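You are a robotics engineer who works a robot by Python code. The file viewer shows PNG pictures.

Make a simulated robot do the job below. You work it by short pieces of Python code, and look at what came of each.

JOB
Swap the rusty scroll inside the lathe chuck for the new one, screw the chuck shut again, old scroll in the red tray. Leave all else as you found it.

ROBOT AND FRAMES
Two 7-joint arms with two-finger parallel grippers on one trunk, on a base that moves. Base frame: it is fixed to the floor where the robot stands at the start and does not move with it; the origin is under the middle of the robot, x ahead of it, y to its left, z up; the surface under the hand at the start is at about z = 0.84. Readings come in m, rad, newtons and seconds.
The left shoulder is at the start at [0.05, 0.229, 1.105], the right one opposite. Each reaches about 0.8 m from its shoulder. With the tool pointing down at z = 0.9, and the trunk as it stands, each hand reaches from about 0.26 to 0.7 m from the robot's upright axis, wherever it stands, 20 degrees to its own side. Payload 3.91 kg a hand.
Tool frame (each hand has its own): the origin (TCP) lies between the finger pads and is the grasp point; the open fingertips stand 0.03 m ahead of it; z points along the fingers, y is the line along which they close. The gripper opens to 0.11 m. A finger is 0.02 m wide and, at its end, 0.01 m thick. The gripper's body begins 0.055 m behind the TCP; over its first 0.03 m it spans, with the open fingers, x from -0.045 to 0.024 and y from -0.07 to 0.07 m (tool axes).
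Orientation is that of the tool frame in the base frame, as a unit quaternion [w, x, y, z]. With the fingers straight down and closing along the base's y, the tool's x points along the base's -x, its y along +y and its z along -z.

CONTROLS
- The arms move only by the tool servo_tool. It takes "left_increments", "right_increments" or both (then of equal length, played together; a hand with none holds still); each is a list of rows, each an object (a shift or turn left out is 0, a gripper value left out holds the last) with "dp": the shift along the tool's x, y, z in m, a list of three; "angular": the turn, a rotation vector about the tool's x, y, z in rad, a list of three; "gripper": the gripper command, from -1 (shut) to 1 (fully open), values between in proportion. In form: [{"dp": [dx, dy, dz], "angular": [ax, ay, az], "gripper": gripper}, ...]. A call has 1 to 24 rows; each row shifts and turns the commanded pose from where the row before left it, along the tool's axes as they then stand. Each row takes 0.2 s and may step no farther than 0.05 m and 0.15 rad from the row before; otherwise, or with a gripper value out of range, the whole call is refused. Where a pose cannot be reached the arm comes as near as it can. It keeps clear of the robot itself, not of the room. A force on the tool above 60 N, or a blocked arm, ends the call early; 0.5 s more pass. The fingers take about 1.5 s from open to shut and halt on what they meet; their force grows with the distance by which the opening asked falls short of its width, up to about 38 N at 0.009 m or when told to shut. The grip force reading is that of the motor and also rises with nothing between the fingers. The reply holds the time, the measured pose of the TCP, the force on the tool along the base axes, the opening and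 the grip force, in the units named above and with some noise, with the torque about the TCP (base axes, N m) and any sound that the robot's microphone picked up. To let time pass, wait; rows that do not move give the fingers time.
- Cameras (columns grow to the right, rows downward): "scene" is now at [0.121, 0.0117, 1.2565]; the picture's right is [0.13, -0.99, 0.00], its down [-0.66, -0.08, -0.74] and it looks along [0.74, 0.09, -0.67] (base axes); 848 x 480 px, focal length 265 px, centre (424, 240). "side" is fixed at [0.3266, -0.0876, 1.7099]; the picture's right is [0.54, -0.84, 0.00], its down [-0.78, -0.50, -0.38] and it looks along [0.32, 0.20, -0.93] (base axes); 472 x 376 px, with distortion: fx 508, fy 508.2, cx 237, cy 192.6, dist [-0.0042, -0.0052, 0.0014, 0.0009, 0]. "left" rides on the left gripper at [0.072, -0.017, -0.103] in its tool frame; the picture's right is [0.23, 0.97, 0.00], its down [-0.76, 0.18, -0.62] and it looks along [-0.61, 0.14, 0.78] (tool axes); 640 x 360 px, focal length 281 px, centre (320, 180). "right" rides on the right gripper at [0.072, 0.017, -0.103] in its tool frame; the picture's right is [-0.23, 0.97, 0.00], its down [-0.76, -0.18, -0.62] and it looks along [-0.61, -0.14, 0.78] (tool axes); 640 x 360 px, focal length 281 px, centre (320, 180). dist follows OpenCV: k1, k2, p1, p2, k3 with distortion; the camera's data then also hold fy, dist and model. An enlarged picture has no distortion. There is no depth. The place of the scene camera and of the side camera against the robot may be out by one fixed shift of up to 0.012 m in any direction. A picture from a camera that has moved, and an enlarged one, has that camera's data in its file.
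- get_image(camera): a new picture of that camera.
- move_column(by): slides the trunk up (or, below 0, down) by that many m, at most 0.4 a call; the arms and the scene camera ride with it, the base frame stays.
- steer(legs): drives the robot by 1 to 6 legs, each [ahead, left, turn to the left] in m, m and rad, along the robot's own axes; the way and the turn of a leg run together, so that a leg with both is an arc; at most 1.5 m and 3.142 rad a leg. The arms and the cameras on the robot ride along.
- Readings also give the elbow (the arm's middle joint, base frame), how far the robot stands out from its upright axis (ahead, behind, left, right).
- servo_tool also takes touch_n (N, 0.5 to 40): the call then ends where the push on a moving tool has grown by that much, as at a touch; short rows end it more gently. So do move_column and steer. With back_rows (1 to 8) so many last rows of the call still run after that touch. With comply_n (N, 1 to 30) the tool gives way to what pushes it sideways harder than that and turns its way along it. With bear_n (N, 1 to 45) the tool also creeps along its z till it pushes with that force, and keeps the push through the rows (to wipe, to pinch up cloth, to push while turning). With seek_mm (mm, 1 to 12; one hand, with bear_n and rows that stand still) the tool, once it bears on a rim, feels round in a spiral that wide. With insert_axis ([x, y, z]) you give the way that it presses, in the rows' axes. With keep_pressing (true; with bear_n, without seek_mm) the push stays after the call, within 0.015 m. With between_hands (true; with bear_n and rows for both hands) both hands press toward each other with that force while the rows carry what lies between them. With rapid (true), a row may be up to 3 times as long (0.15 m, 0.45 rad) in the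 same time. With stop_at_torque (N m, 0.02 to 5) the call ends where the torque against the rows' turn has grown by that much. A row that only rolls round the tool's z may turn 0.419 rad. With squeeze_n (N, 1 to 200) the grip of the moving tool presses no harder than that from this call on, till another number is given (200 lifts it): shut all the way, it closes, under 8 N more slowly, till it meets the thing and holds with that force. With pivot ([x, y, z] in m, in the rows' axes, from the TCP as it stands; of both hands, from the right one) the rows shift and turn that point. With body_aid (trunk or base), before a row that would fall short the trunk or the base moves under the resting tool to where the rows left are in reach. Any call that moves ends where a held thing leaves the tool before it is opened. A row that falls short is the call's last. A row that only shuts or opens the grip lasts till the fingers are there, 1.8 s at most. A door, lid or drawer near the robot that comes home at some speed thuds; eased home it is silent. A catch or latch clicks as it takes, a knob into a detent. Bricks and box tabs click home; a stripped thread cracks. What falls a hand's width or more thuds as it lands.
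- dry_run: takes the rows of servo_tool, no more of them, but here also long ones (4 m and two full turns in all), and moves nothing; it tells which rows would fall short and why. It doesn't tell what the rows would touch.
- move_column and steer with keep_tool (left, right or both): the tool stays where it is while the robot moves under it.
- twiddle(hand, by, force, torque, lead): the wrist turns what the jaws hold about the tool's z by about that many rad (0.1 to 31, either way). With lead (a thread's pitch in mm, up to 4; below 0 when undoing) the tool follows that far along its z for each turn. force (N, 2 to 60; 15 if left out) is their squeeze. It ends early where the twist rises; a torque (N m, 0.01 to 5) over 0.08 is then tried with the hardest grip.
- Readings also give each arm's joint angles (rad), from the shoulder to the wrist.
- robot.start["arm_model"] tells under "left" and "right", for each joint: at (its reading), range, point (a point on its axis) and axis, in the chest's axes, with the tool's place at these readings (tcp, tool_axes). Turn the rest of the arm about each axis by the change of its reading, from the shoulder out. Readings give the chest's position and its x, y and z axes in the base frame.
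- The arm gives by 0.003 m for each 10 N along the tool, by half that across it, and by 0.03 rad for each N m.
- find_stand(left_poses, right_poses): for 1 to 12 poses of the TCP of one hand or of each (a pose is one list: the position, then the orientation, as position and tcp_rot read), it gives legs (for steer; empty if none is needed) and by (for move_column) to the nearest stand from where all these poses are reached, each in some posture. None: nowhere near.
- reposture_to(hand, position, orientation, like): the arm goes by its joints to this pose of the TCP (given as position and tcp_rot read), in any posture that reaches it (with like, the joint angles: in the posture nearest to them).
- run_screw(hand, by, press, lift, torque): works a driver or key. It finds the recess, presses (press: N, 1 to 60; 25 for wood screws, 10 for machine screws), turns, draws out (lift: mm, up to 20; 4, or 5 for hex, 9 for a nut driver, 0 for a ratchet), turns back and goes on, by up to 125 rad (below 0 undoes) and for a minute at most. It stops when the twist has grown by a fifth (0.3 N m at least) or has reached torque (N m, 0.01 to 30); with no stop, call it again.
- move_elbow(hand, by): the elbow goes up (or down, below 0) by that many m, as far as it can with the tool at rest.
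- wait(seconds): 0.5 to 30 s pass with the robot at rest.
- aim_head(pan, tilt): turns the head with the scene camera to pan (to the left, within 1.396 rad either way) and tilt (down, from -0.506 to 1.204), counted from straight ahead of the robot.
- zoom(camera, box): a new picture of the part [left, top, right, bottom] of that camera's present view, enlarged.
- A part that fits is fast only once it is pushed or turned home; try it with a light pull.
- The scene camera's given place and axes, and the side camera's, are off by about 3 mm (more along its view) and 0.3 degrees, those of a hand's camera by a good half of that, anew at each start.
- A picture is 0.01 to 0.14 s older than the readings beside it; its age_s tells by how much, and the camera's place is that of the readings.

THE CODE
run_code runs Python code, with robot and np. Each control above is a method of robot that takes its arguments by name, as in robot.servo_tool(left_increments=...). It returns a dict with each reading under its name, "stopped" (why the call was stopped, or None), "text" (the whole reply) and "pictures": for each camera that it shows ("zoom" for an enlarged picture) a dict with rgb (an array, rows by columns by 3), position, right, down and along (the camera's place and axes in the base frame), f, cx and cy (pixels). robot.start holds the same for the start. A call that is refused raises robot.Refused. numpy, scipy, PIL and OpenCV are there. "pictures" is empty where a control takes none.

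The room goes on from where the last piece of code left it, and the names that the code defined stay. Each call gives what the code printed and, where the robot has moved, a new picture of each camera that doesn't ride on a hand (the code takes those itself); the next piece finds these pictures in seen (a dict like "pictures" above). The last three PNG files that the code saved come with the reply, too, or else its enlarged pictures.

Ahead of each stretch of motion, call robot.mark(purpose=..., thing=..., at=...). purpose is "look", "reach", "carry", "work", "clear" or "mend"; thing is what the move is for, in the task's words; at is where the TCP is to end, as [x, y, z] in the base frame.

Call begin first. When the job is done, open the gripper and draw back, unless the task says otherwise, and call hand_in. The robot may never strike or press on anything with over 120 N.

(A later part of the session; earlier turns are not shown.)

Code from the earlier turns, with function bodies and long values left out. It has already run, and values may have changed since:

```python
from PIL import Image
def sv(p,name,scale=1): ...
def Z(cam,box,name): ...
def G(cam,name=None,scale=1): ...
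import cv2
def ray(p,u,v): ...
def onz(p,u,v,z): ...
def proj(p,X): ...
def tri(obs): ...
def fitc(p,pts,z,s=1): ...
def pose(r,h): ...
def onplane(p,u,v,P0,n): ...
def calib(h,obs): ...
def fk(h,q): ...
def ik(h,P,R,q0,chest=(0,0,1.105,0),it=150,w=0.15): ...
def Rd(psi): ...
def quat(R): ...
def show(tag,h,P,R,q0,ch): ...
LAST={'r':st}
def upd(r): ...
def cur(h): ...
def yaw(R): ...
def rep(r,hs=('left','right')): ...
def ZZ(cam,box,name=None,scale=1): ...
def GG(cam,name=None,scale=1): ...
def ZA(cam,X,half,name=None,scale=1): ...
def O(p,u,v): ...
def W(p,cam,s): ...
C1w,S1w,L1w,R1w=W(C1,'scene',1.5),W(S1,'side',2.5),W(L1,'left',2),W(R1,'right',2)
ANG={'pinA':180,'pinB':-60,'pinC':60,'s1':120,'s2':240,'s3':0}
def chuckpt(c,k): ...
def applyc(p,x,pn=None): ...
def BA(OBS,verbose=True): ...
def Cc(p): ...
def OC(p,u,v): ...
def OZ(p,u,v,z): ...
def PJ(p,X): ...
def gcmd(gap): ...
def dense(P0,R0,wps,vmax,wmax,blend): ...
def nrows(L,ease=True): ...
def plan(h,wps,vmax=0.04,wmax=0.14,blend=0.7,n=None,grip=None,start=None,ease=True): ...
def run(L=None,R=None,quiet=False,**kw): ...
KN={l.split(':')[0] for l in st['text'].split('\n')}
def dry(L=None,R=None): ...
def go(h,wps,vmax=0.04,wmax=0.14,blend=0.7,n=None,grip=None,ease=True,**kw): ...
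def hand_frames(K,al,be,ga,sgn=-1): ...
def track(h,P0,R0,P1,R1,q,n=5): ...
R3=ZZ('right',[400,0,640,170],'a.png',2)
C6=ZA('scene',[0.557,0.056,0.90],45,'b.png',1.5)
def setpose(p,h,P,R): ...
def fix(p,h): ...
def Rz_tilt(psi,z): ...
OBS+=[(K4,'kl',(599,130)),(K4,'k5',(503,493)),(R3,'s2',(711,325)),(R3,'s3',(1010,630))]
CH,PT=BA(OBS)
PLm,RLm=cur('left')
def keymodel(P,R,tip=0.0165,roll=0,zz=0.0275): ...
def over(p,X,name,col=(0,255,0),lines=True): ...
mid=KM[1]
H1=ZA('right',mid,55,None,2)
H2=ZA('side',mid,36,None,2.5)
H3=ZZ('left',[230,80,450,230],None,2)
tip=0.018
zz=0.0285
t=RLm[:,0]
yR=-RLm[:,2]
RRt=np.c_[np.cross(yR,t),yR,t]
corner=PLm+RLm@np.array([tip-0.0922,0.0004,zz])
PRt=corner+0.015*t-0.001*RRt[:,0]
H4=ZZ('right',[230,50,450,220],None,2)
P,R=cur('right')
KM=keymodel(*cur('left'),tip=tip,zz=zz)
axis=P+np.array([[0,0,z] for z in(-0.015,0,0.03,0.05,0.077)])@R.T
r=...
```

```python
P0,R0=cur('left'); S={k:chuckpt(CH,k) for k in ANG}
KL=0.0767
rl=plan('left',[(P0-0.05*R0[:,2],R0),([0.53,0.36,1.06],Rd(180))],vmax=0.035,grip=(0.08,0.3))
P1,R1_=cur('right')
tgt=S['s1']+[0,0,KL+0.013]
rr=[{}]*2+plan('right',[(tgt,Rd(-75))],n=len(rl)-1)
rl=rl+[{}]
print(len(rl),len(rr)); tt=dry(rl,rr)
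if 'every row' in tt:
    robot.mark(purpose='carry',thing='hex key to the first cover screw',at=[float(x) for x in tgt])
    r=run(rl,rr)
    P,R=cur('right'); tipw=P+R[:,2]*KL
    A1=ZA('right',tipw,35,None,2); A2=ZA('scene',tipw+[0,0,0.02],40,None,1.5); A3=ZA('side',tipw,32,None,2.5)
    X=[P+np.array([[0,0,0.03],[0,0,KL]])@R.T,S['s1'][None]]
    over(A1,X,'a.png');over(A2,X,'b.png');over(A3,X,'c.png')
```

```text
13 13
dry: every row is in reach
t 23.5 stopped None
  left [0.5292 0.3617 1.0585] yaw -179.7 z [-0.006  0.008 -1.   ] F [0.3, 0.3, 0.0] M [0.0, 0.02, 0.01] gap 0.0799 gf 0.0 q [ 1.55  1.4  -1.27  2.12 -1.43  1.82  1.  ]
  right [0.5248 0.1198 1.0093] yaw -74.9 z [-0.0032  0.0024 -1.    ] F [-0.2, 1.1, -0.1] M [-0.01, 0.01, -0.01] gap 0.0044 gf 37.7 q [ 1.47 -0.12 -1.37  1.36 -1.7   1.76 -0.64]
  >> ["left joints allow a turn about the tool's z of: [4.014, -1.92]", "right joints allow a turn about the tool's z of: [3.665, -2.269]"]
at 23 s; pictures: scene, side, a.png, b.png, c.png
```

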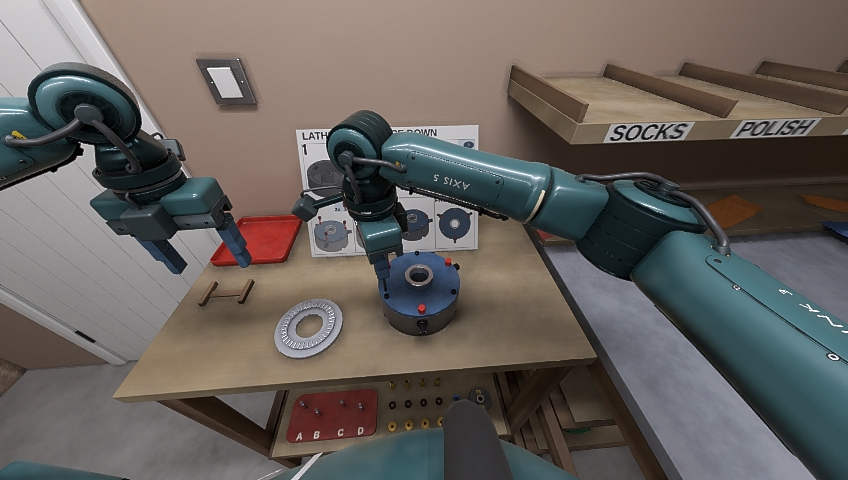

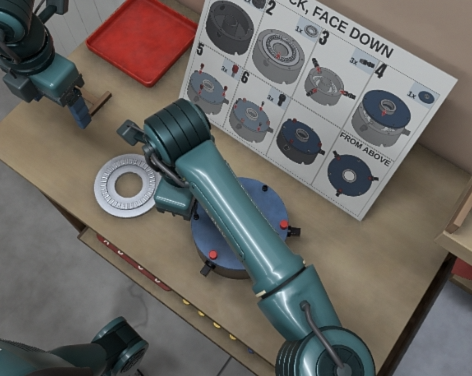

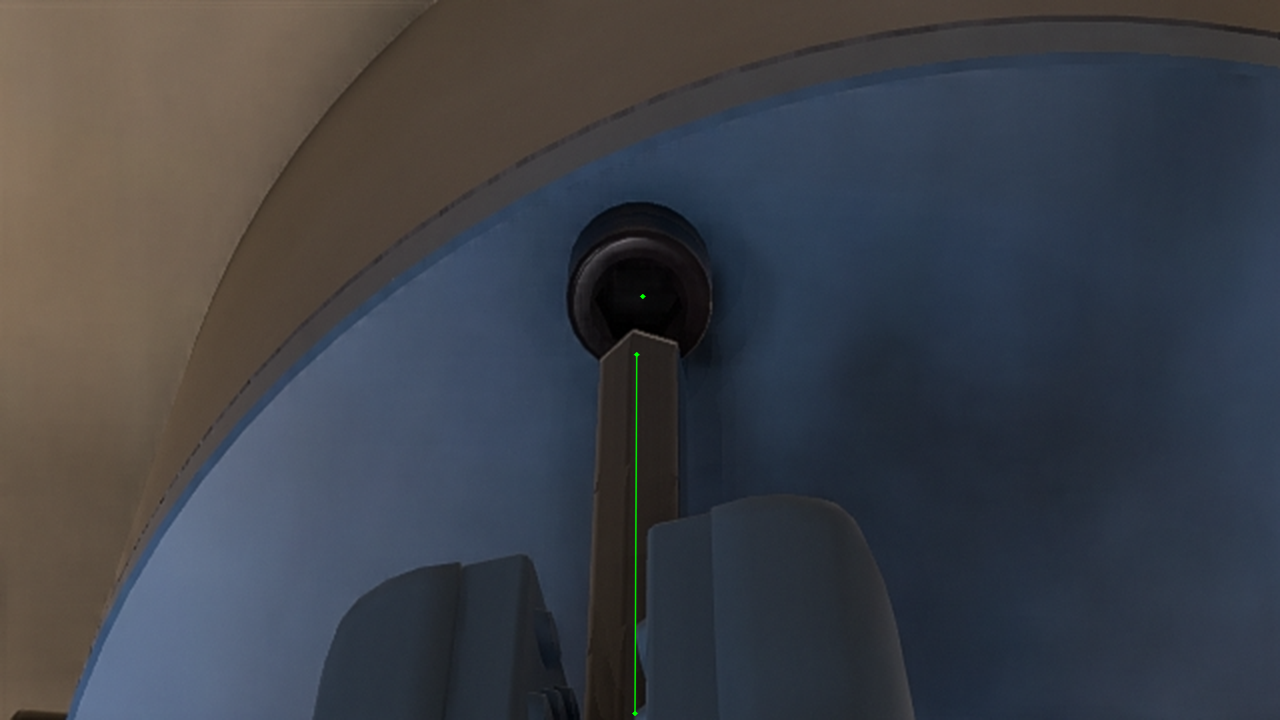

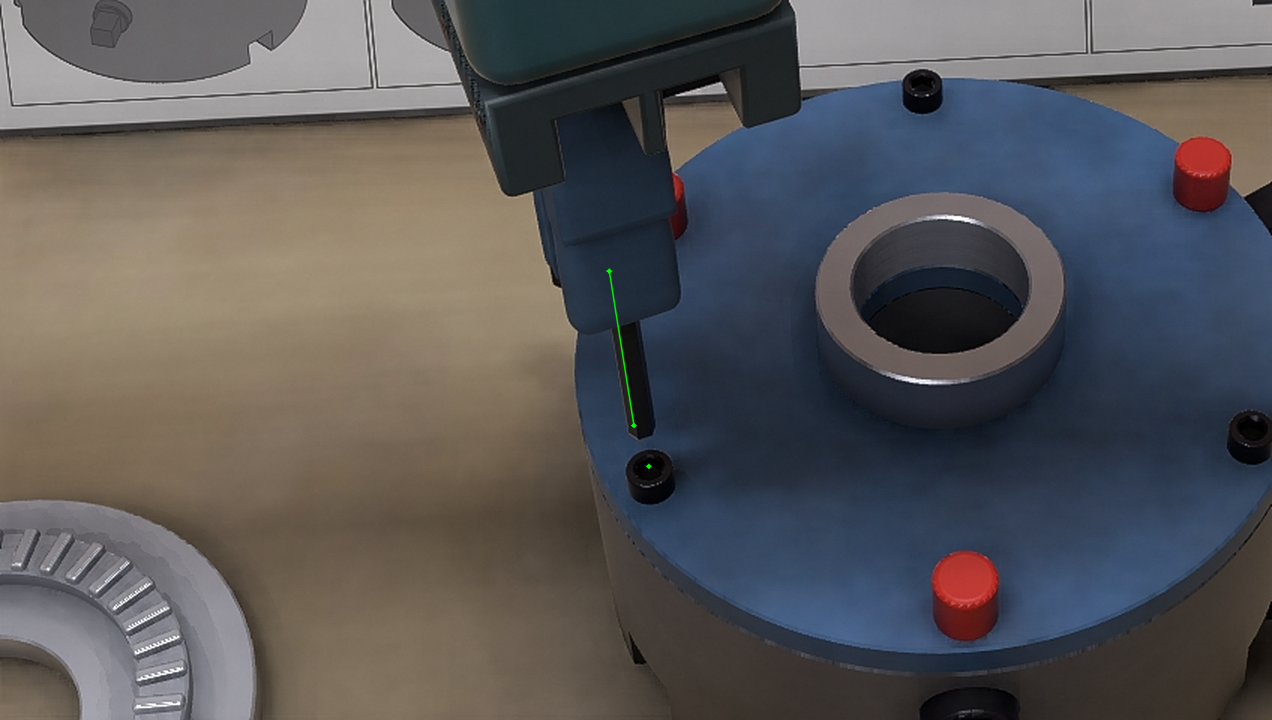

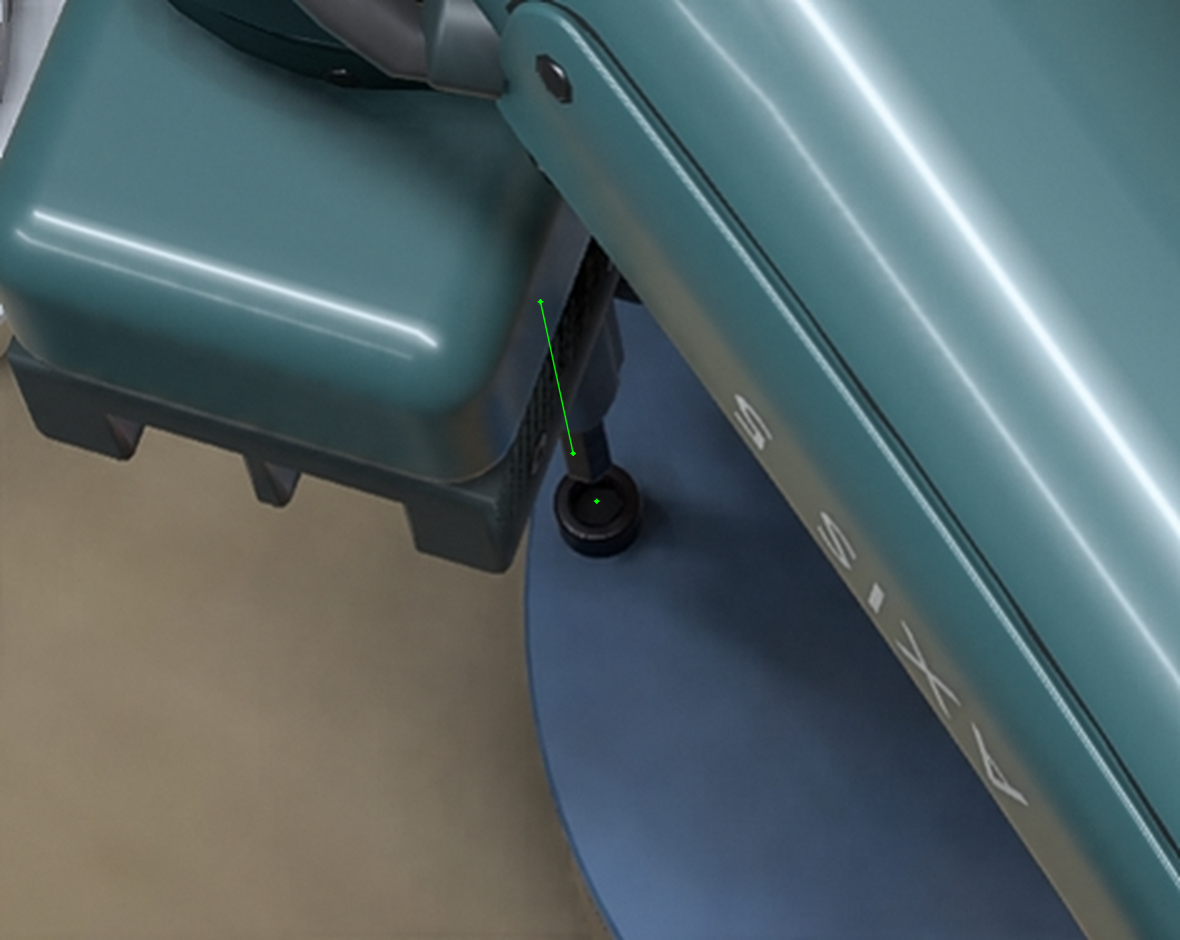

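```python
T,e=tri([OC(A1,641,371),OC(A2,641,428),OC(A3,587,461)]); Sx,e2=tri([OC(A1,640,302),OC(A2,651,468),OC(A3,598,504)])
P,R=cur('right'); print(T,e,Sx,e2,S['s1']); print('tip in tool',R.T@(T-P),'rel',Sx-T)
TIP=R.T@(T-P)
OBS+=[(A1,'s1',(640,302)),(A2,'s1',(651,468)),(A2,'s3',(922,81)),(A2,'pinA',(966,576)),(A2,'pinB',(1203,156))]
```

```text
[0.5249 0.1186 0.9313] [0.1, 0.2, 0.1] [0.5247 0.118  0.9181] [0.1, 0.1, 0.2] [0.5249 0.1184 0.9183]
tip in tool [-0.0015 -0.0001  0.078 ] rel [-0.0001 -0.0006 -0.0132]
at 23 s; pictures: none, as the robot has not moved
```

```python
def tipgoal(X,R): return np.array(X)-R@TIP
Rv=Rd(-75)
robot.mark(purpose='work',thing='first cover screw (undo)',at=[float(x) for x in tipgoal(Sx+[0,0,0.005],Rv)])
r=go('right',[(tipgoal(Sx+[0,0,0.005],Rv),Rv)],vmax=0.006)
r=upd(robot.run_screw(hand='right',by=-1.5,press=10,lift=5,torque=0.7)); print(r['text'])
P,R=cur('right'); tipw=P+R@TIP; print(tipw)
A1=ZA('right',tipw,35,'a.png',2); A2=ZA('scene',[0.557,0.056,0.92],40,None,1.5); over(A2,[S[k][None] for k in S],'b.png')
```

```text
t 24.4 stopped None
  right [0.5254 0.1186 1.0015] yaw -74.9 z [ 0.0056  0.0007 -1.    ] F [-1.5, -0.7, -0.1] M [0.0, 0.0, 0.0] gap 0.0044 gf 38.1 q [ 1.46 -0.11 -1.38  1.38 -1.72  1.74 -0.63]
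  >> ["right joints allow a turn about the tool's z of: [3.665, -2.269]"]
t: 70.4
left_position: [0.53, 0.3622, 1.0598]
left_tcp_rot: [-0.004, 1.0, 0.003, -0.003]
left_wrist_force: [-0.7, -0.5, -0.7]
left_moment: [0.0, 0.01, 0.02]
left_finger_gap: 0.0799
left_grasp_force: 0.0
left_joint angles: [1.557, 1.398, -1.262, 2.115, -1.417, 1.831, 1.002]
left_elbow: [0.3594, 0.5943, 1.1721]
right_position: [0.5214, 0.1195, 0.9992]
right_tcp_rot: [-0.007, 0.22, 0.976, -0.009]
right_wrist_force: [-0.2, -0.2, 0.3]
right_moment: [0.01, 0.03, -0.01]
right_finger_gap: 0.0044
right_grasp_force: 37.6
right_joint angles: [1.573, -0.106, -1.501, 1.361, -1.571, 1.658, -1.491]
right_elbow: [0.3991, -0.1535, 1.166]
trunk travel left (down, up): [-0.387, 0.116]
robot x, y, heading: [0.1062, 0.1088, -0.261]
stands out: [0.453, 0.295, 0.595, 0.295]
chest position: [0.1022, 0.1095, 1.1661]
chest axes: [[0.9665, -0.2565, 0.0], [0.2565, 0.9665, 0.0], [0.0, 0.0, 1.0]]
head pan, tilt: [0.127, 0.735]
turned: -1.484
[0.5213 0.1177 0.9213]
at 70 s; pictures: scene, side, a.png, b.png
```

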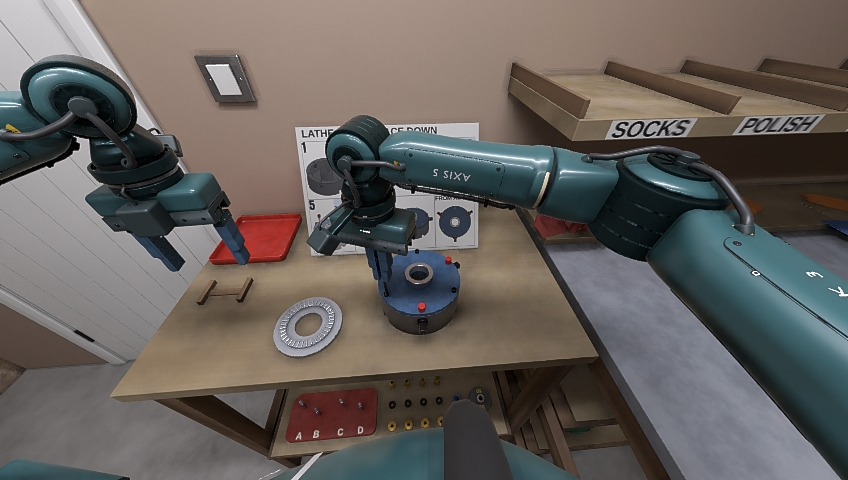

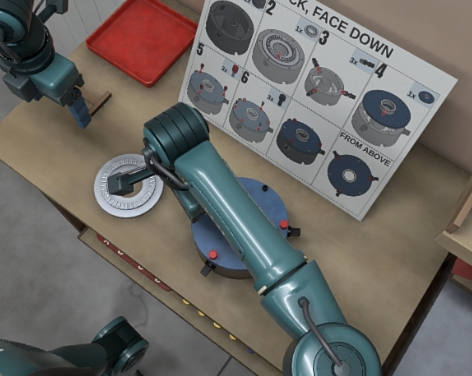

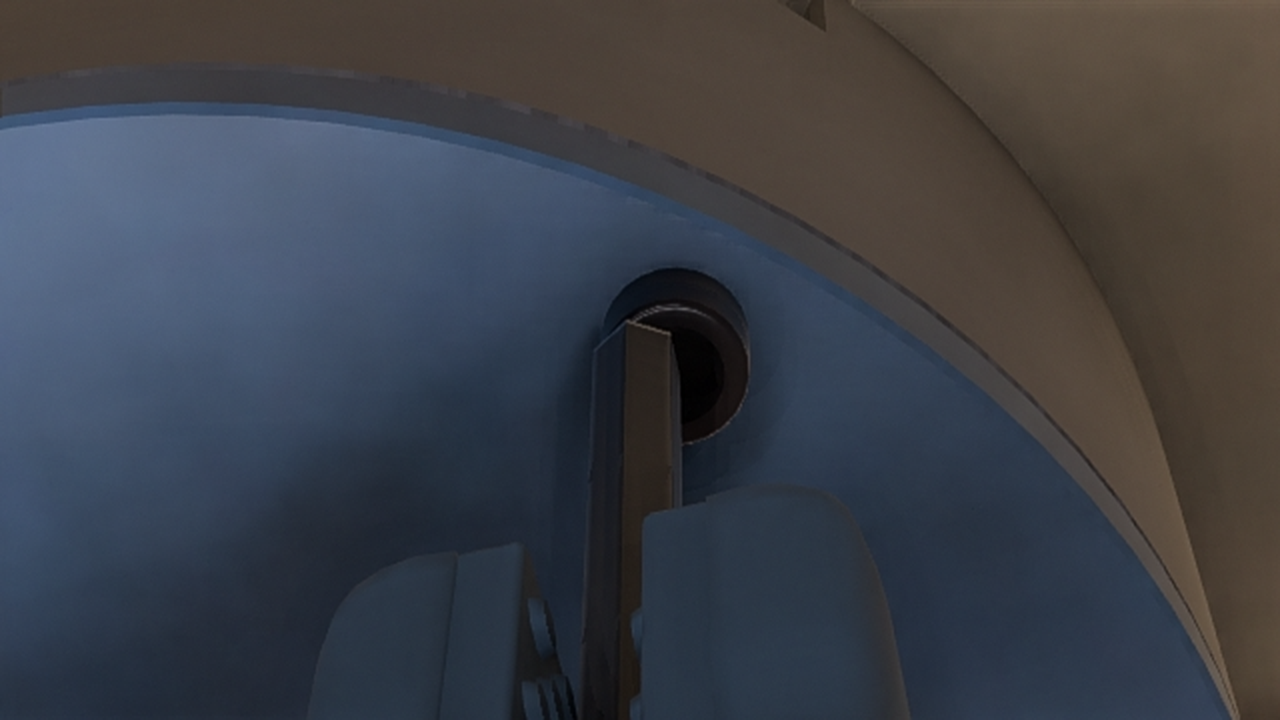

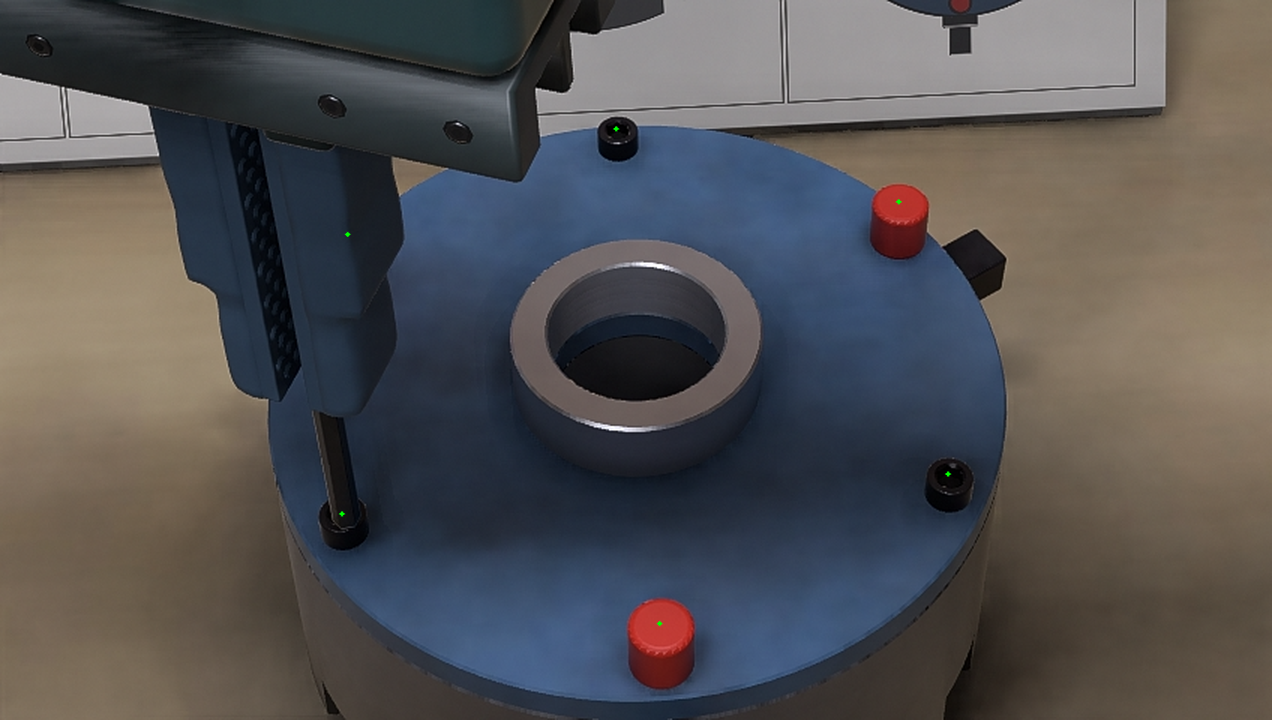

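```python
A0=[p for p,k,uv in OBS if k=='s1' and p['cam']=='right'][0]
def topview(p,c,half=0.008,res=400,gamma=0.5):
    g=np.linspace(half,-half,res); Xg,Yg=np.meshgrid(g,g,indexing='ij')
    pts=np.c_[c[0]+Xg.ravel(),c[1]+Yg.ravel(),np.full(Xg.size,c[2])]
    U=(proj(Cc(p),pts)-0.5).astype(np.float32).reshape(res,res,2)
    im=cv2.remap(np.asarray(p['rgb']).astype(np.uint8),U[...,0],U[...,1],cv2.INTER_CUBIC)
    return (255*(im/255.)**gamma).astype(np.uint8)
Rv=Rd(yaw(cur('right')[1]))
r=go('right',[(tipgoal(Sx+[0,0,0.008],Rv),Rv)],vmax=0.006)
P,R=cur('right'); tipw=P+R@TIP; print(tipw)
A1=ZA('right',tipw,30,'a.png',2); A2=ZA('scene',tipw,40,None,1.5)
Image.fromarray(np.hstack([topview(A0,Sx),topview(A1,Sx),topview(C6,Sx),topview(A2,Sx)])).save('b.png')
```

```text
t 71.1 stopped None
  right [0.5258 0.1175 1.0023] yaw -25.8 z [-0.0058  0.0013 -1.    ] F [0.8, -0.3, -1.1] M [-0.01, 0.02, 0.01] gap 0.0044 gf 38.1 q [ 1.58 -0.1  -1.49  1.36 -1.57  1.65 -1.49]
  >> ["right joints allow a turn about the tool's z of: [4.363, -1.396]"]
[0.5266 0.1169 0.9243]
at 71 s; pictures: scene, side, a.png, b.png
```

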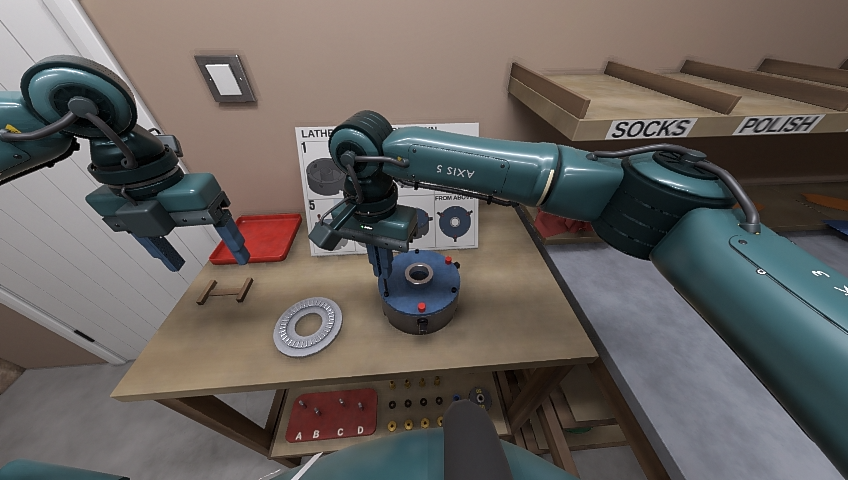

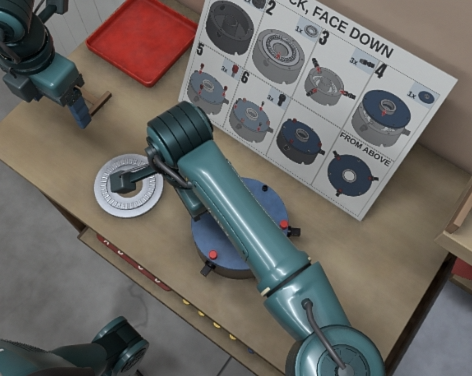

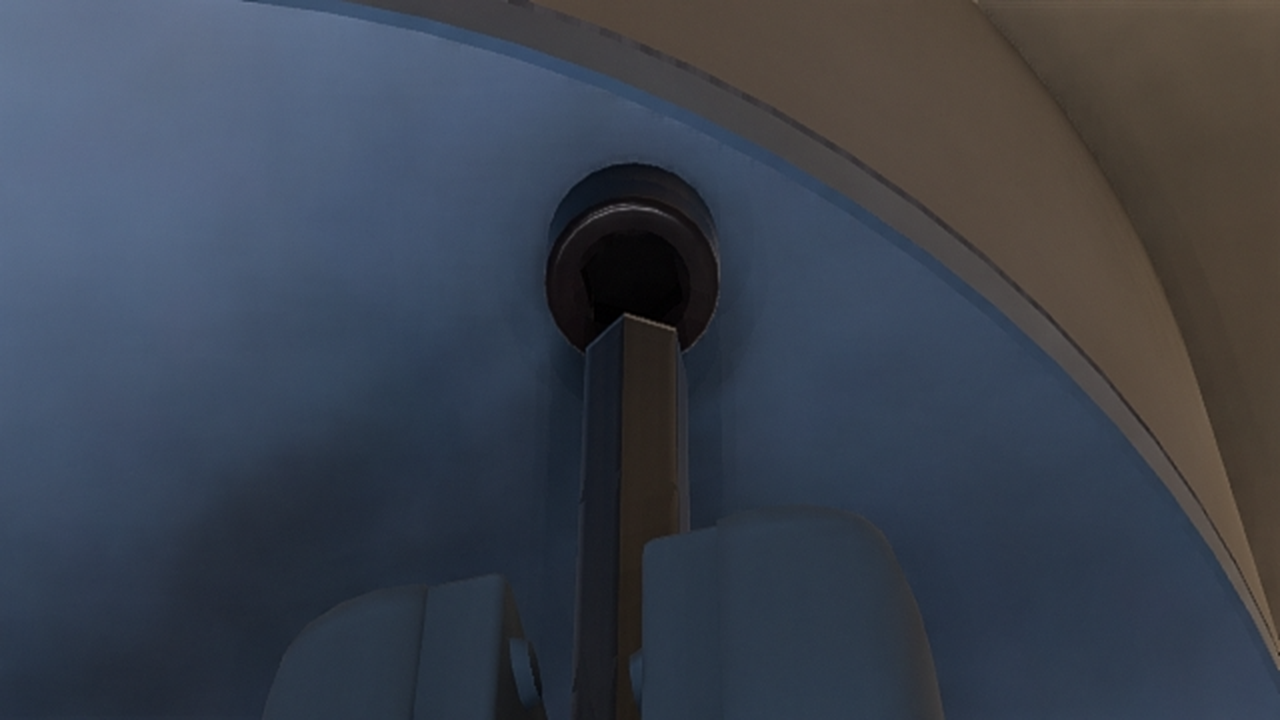

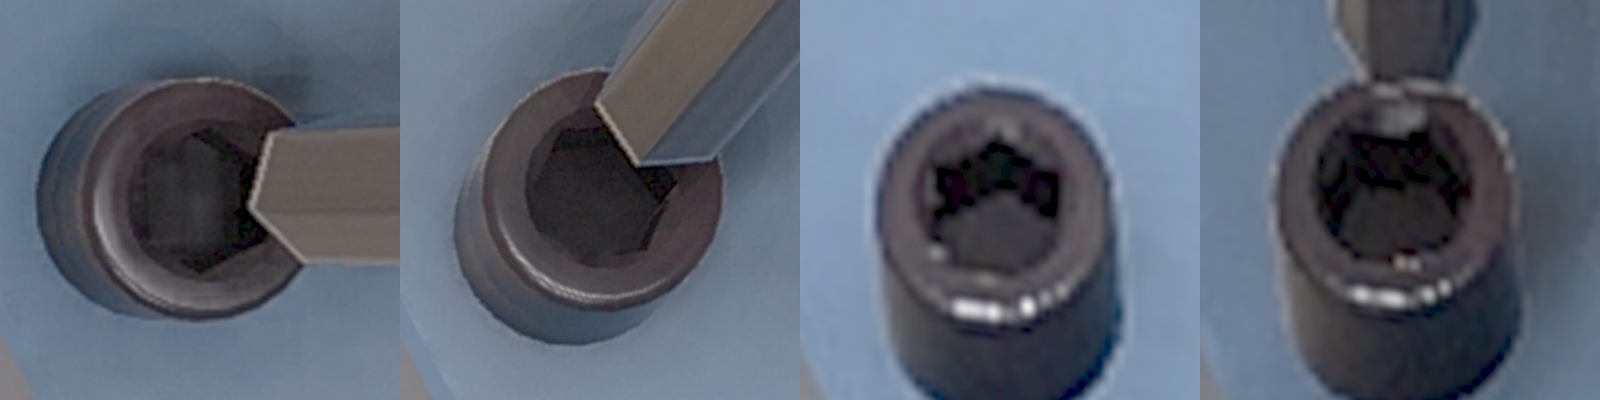

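```python
T,e=tri([OC(A1,633,362)]+[OC(A2,*PJ(A2,Sx)[0]+np.array([1,-19]))]); print(OZ(A1,633,362,0.9243)-OZ(A1,633,283,0.9183))
t0=LAST['r']['t']
r=upd(robot.run_screw(hand='right',by=-40,press=10,lift=5,torque=0.7)); rep(r,['right']); print([l for l in r['text'].split('\n') if l.split(':')[0] not in KN], r['t']-t0)
P,R=cur('right'); tipw=P+R@TIP; print(tipw)
A1=ZA('right',tipw,35,'a.png',2); A2=ZA('scene',[0.557,0.056,0.92],40,None,1.5); over(A2,[S[k][None] for k in S],'b.png')
```

```text
[ 0.0017 -0.0013  0.006 ]
t 119.9 stopped the bit has found no recess
  right [0.525  0.1197 0.9988] yaw 151.6 z [ 0.033   0.0164 -0.9993] F [-0.1, -1.3, 5.0] M [0.0, -0.02, 0.02] gap 0.0044 gf 37.5 q [ 1.62 -0.08 -1.56  1.4  -1.54  1.56  1.72]
['left_mean force: [0.02, 0.35, 0.03]', 'right_mean force: [0.01, -0.43, 4.69]', 'turned: 0.0', 'stopped: the bit has found no recess'] 48.80000000000001
[0.5263 0.1217 0.9209]
at 120 s; pictures: scene, side, a.png, b.png
```

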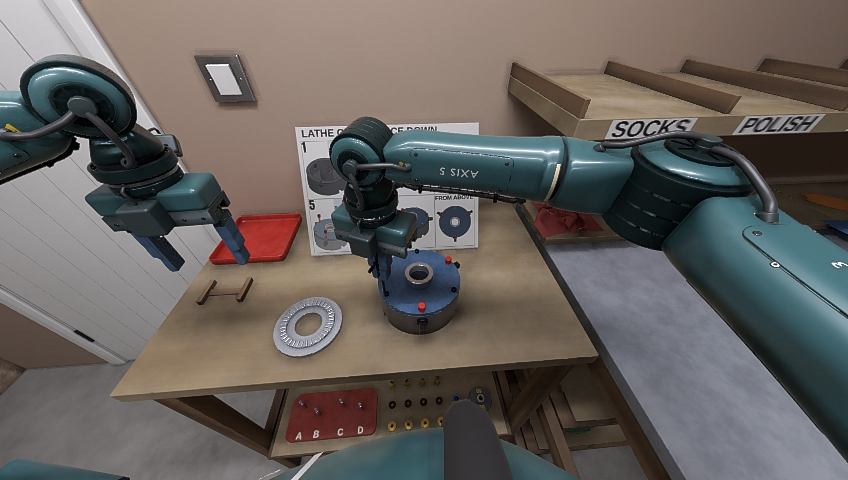

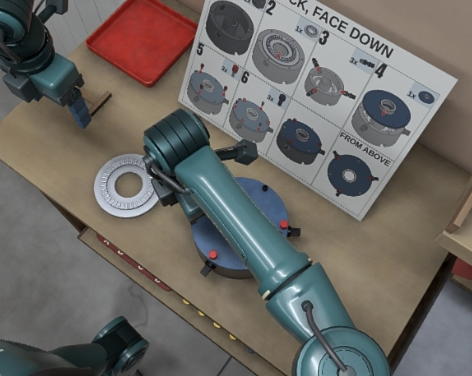

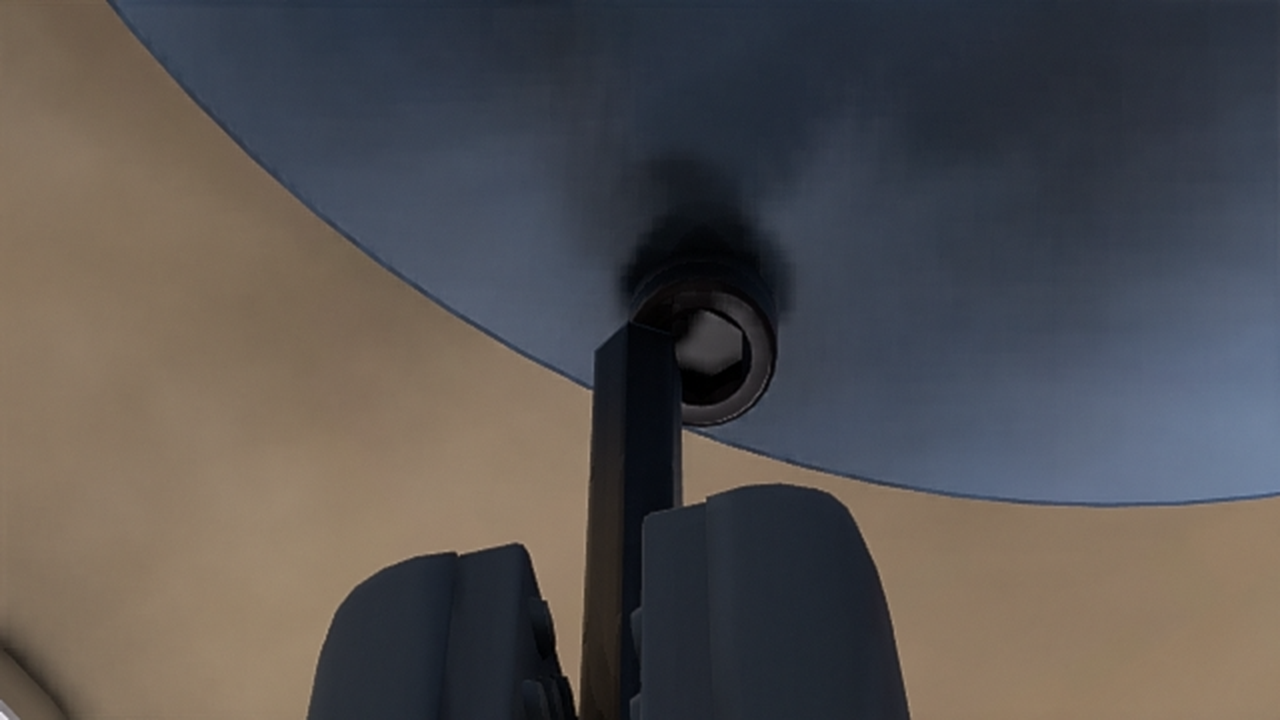

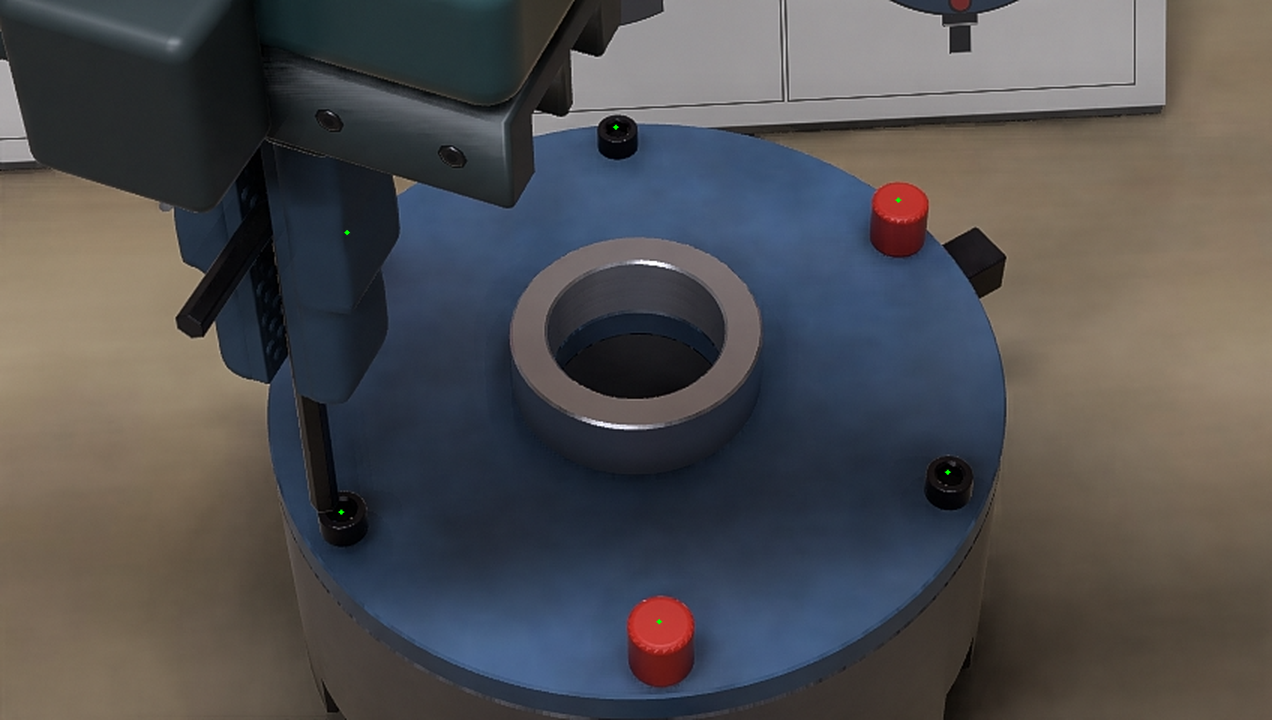

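```python
def hexover(im,ang,half=0.008,af=0.0053,c=(0,0)):
    im=im.copy(); res=im.shape[0]; k=res/(2*half)
    a=np.radians(ang+np.arange(7)*60); rr=af/np.sqrt(3)
    U=np.c_[res/2-(c[1]+rr*np.sin(a))*k,res/2-(c[0]+rr*np.cos(a))*k]
    cv2.polylines(im,[np.round(U*16).astype(np.int32)],False,(0,255,0),1,cv2.LINE_AA,4); return im
B2=ZA('scene',S['s2'],35); B3=ZA('scene',S['s3'],35); B4=ZA('side',S['s2'],30); B5=ZA('side',S['s3'],30)
B6=ZA('right',S['s2'],30); B7=ZA('right',S['s3'],30)
Image.fromarray(np.vstack([np.hstack([topview(p,S['s2']) for p in (B2,S1w,R3,L1w)]),np.hstack([topview(p,S['s3']) for p in (B3,S1w,R3,B5)])])).save('a.png')
GG('right','b.png',1.5);
```

```text
at 120 s; pictures: a.png, b.png
```

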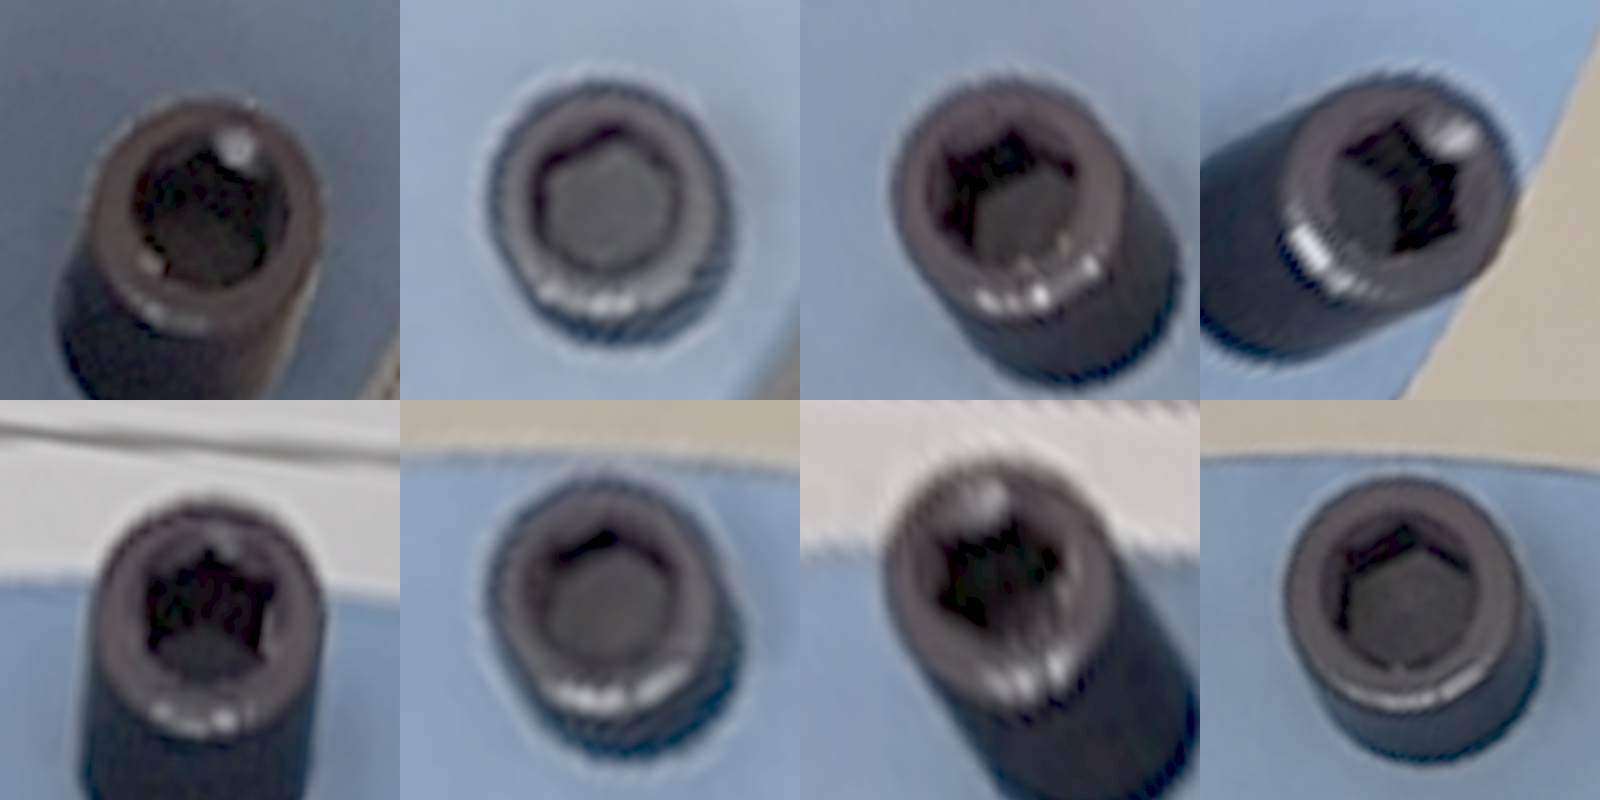

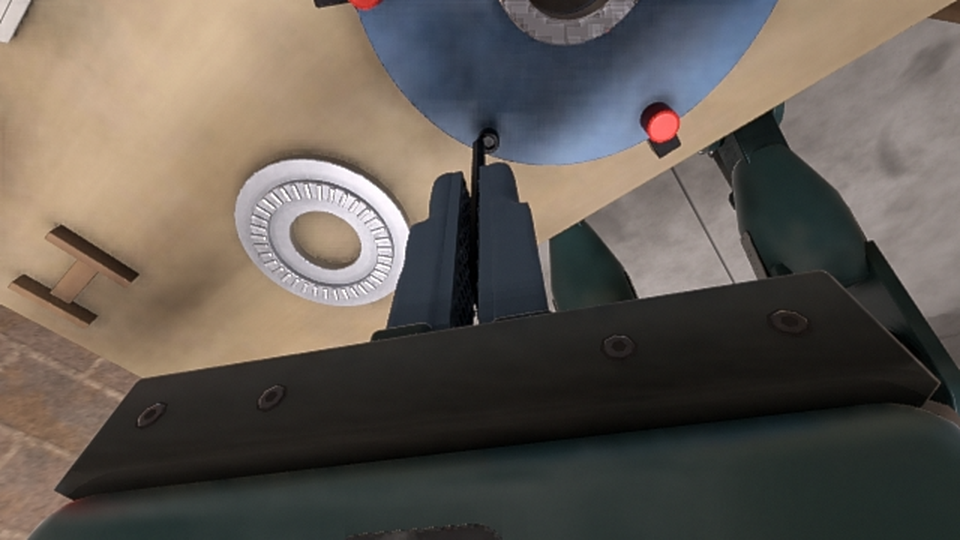

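```python
ZC=0.9205   # head top as the tip feels it
def keylook(k,zs,names=('a.png','b.png')):
    P,R=cur('right'); tipw=P+R@TIP; c=np.r_[S[k][:2],zs]
    A1=ZA('right',tipw,30,None,2); A2=ZA('scene',c,36,None,1.5)
    X=[P+np.array([TIP-[0,0,0.03],TIP])@R.T,c[None]]
    over(A1,X,names[0]); over(A2,X,names[1]); print('tip by reading',tipw,'pred',PJ(A1,[tipw,c]).round(0).tolist(),PJ(A2,[tipw,c]).round(0).tolist())
    return A1,A2
P0,R0=cur('right'); Rv=Rd(176.7)
g=tipgoal(np.r_[S['s2'][:2],ZC+0.007],Rv)
robot.mark(purpose='carry',thing='hex key to the second cover screw',at=[float(x) for x in g])
r=go('right',[(P0+[0,0,0.025],R0),(g+[0,0,0.02],Rv),(g,Rv)],vmax=0.025)
A1,A2=keylook('s2',0.9183)
```

```text
t 122.1 stopped None
  right [ 0.5186 -0.0062  1.0008] yaw 176.7 z [-0.0081 -0.0018 -1.    ] F [-0.6, -0.3, 0.0] M [0.03, -0.02, 0.02] gap 0.0044 gf 37.7 q [ 1.61  0.28 -1.54  1.64 -1.52  1.61  1.16]
  >> ["right joints allow a turn about the tool's z of: [1.745, -4.014]"]
tip by reading [ 0.5165 -0.0062  0.9229] pred [[635.0, 358.0], [626.0, 305.0]] [[633.0, 345.0], [629.0, 356.0]]
at 122 s; pictures: scene, side, a.png, b.png
```

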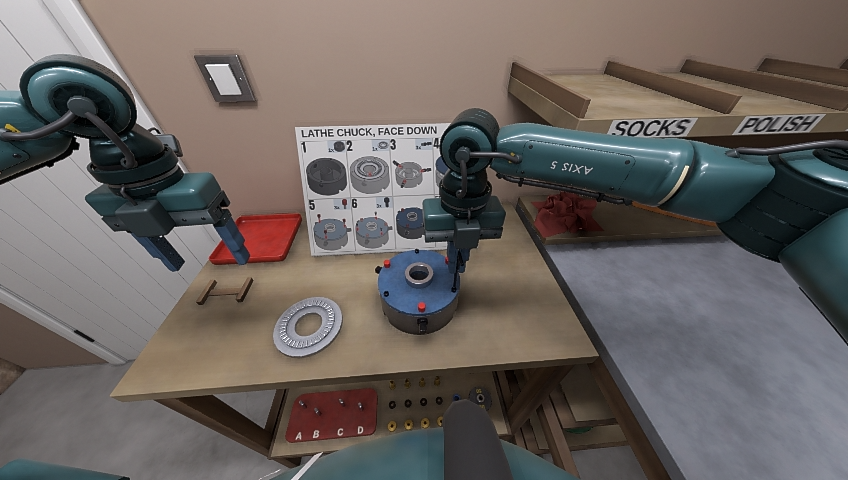

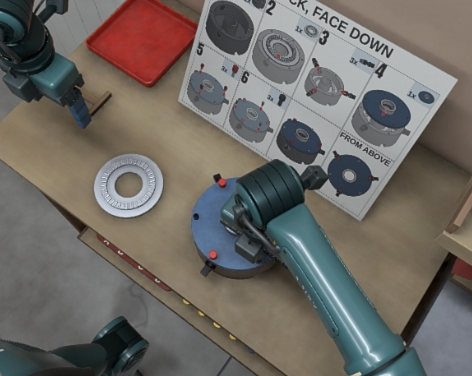

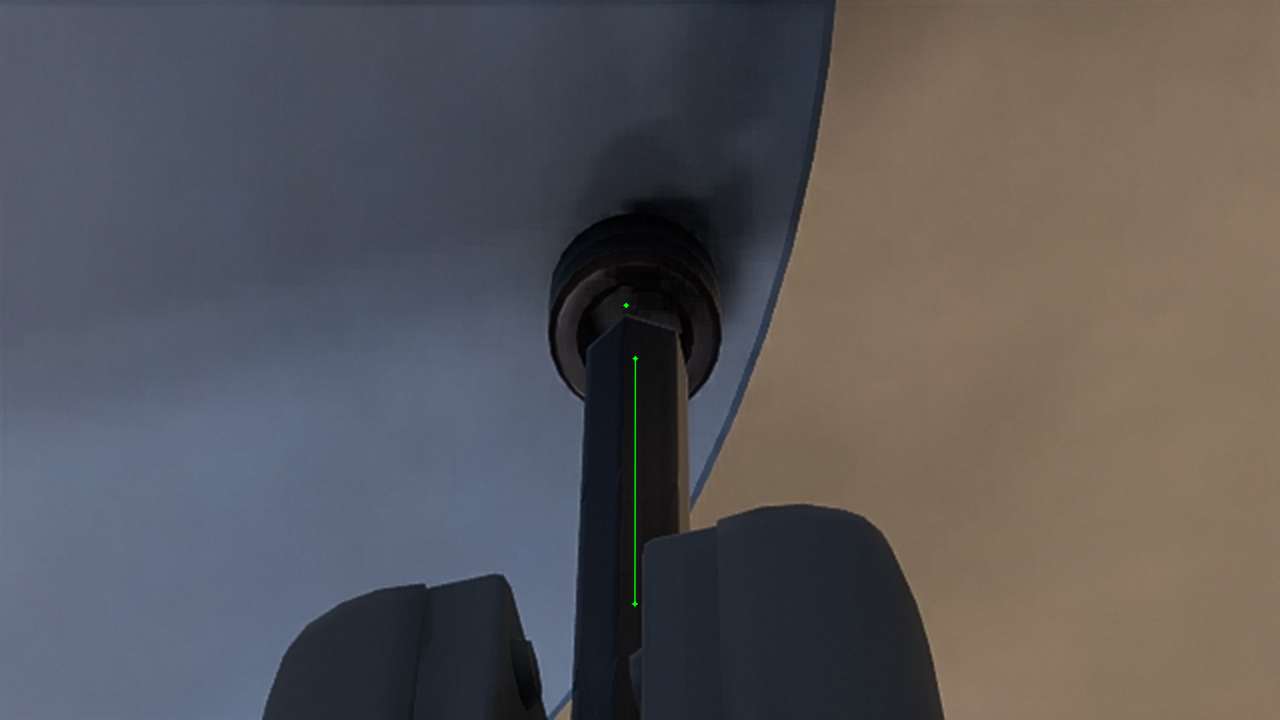

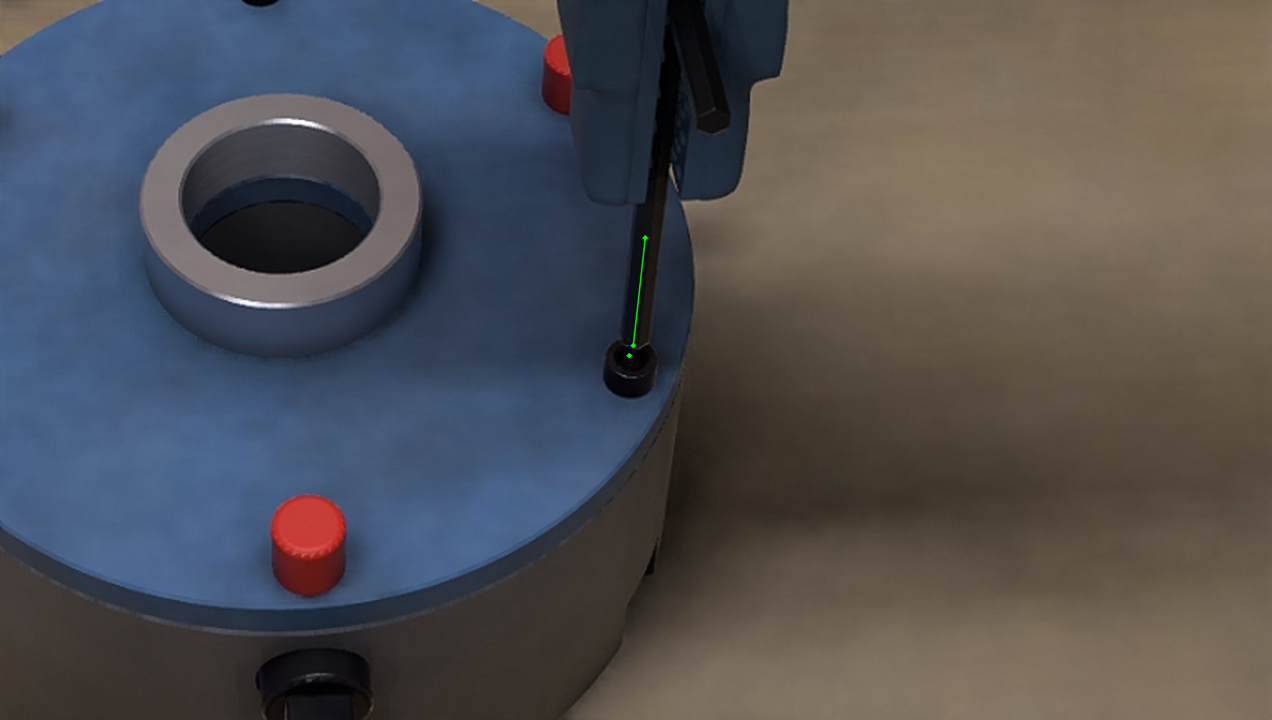

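```python
T,e=tri([OC(A1,634,360),OC(A2,635,338)]); Sx2,e2=tri([OC(A1,635,337),OC(A2,631,358)]); print(T,e,Sx2,e2,Sx2-T)
robot.mark(purpose='work',thing='second cover screw (loosen)',at=[float(x) for x in cur('right')[0]-[0,0,0.007]])
r=run(R=[{}]*3,bear_n=8,seek_mm=2)
P,R=cur('right'); print(P+R@TIP)
A1,A2=keylook('s2',0.9183)
```

```text
[ 0.517  -0.0064  0.9244] [0.1, 0.1] [ 0.5164 -0.0061  0.9194] [0.1, 0.1] [-0.0007  0.0003 -0.005 ]
t 139.6 stopped None
  right [ 0.5191 -0.0054  0.9914] yaw 175.6 z [ 0.0077 -0.0083 -0.9999] F [2.1, -4.1, 6.3] M [-0.26, -0.2, -0.01] gap 0.0044 gf 37.8 q [ 1.6   0.27 -1.55  1.65 -1.55  1.6   1.2 ]
  >> ['left_mean force: [0.03, 0.05, 0.02]', 'right_mean force: [-0.37, -1.11, 7.38]', "right joints allow a turn about the tool's z of: [1.745, -4.189]", 'the right tool went since the first touch: [-0.0007, 0.0006, -0.0001]']
[ 0.5183 -0.0059  0.9134]
tip by reading [ 0.5183 -0.0059  0.9134] pred [[635.0, 358.0], [642.0, 400.0]] [[625.0, 369.0], [628.0, 355.0]]
at 140 s; pictures: scene, side, a.png, b.png
```

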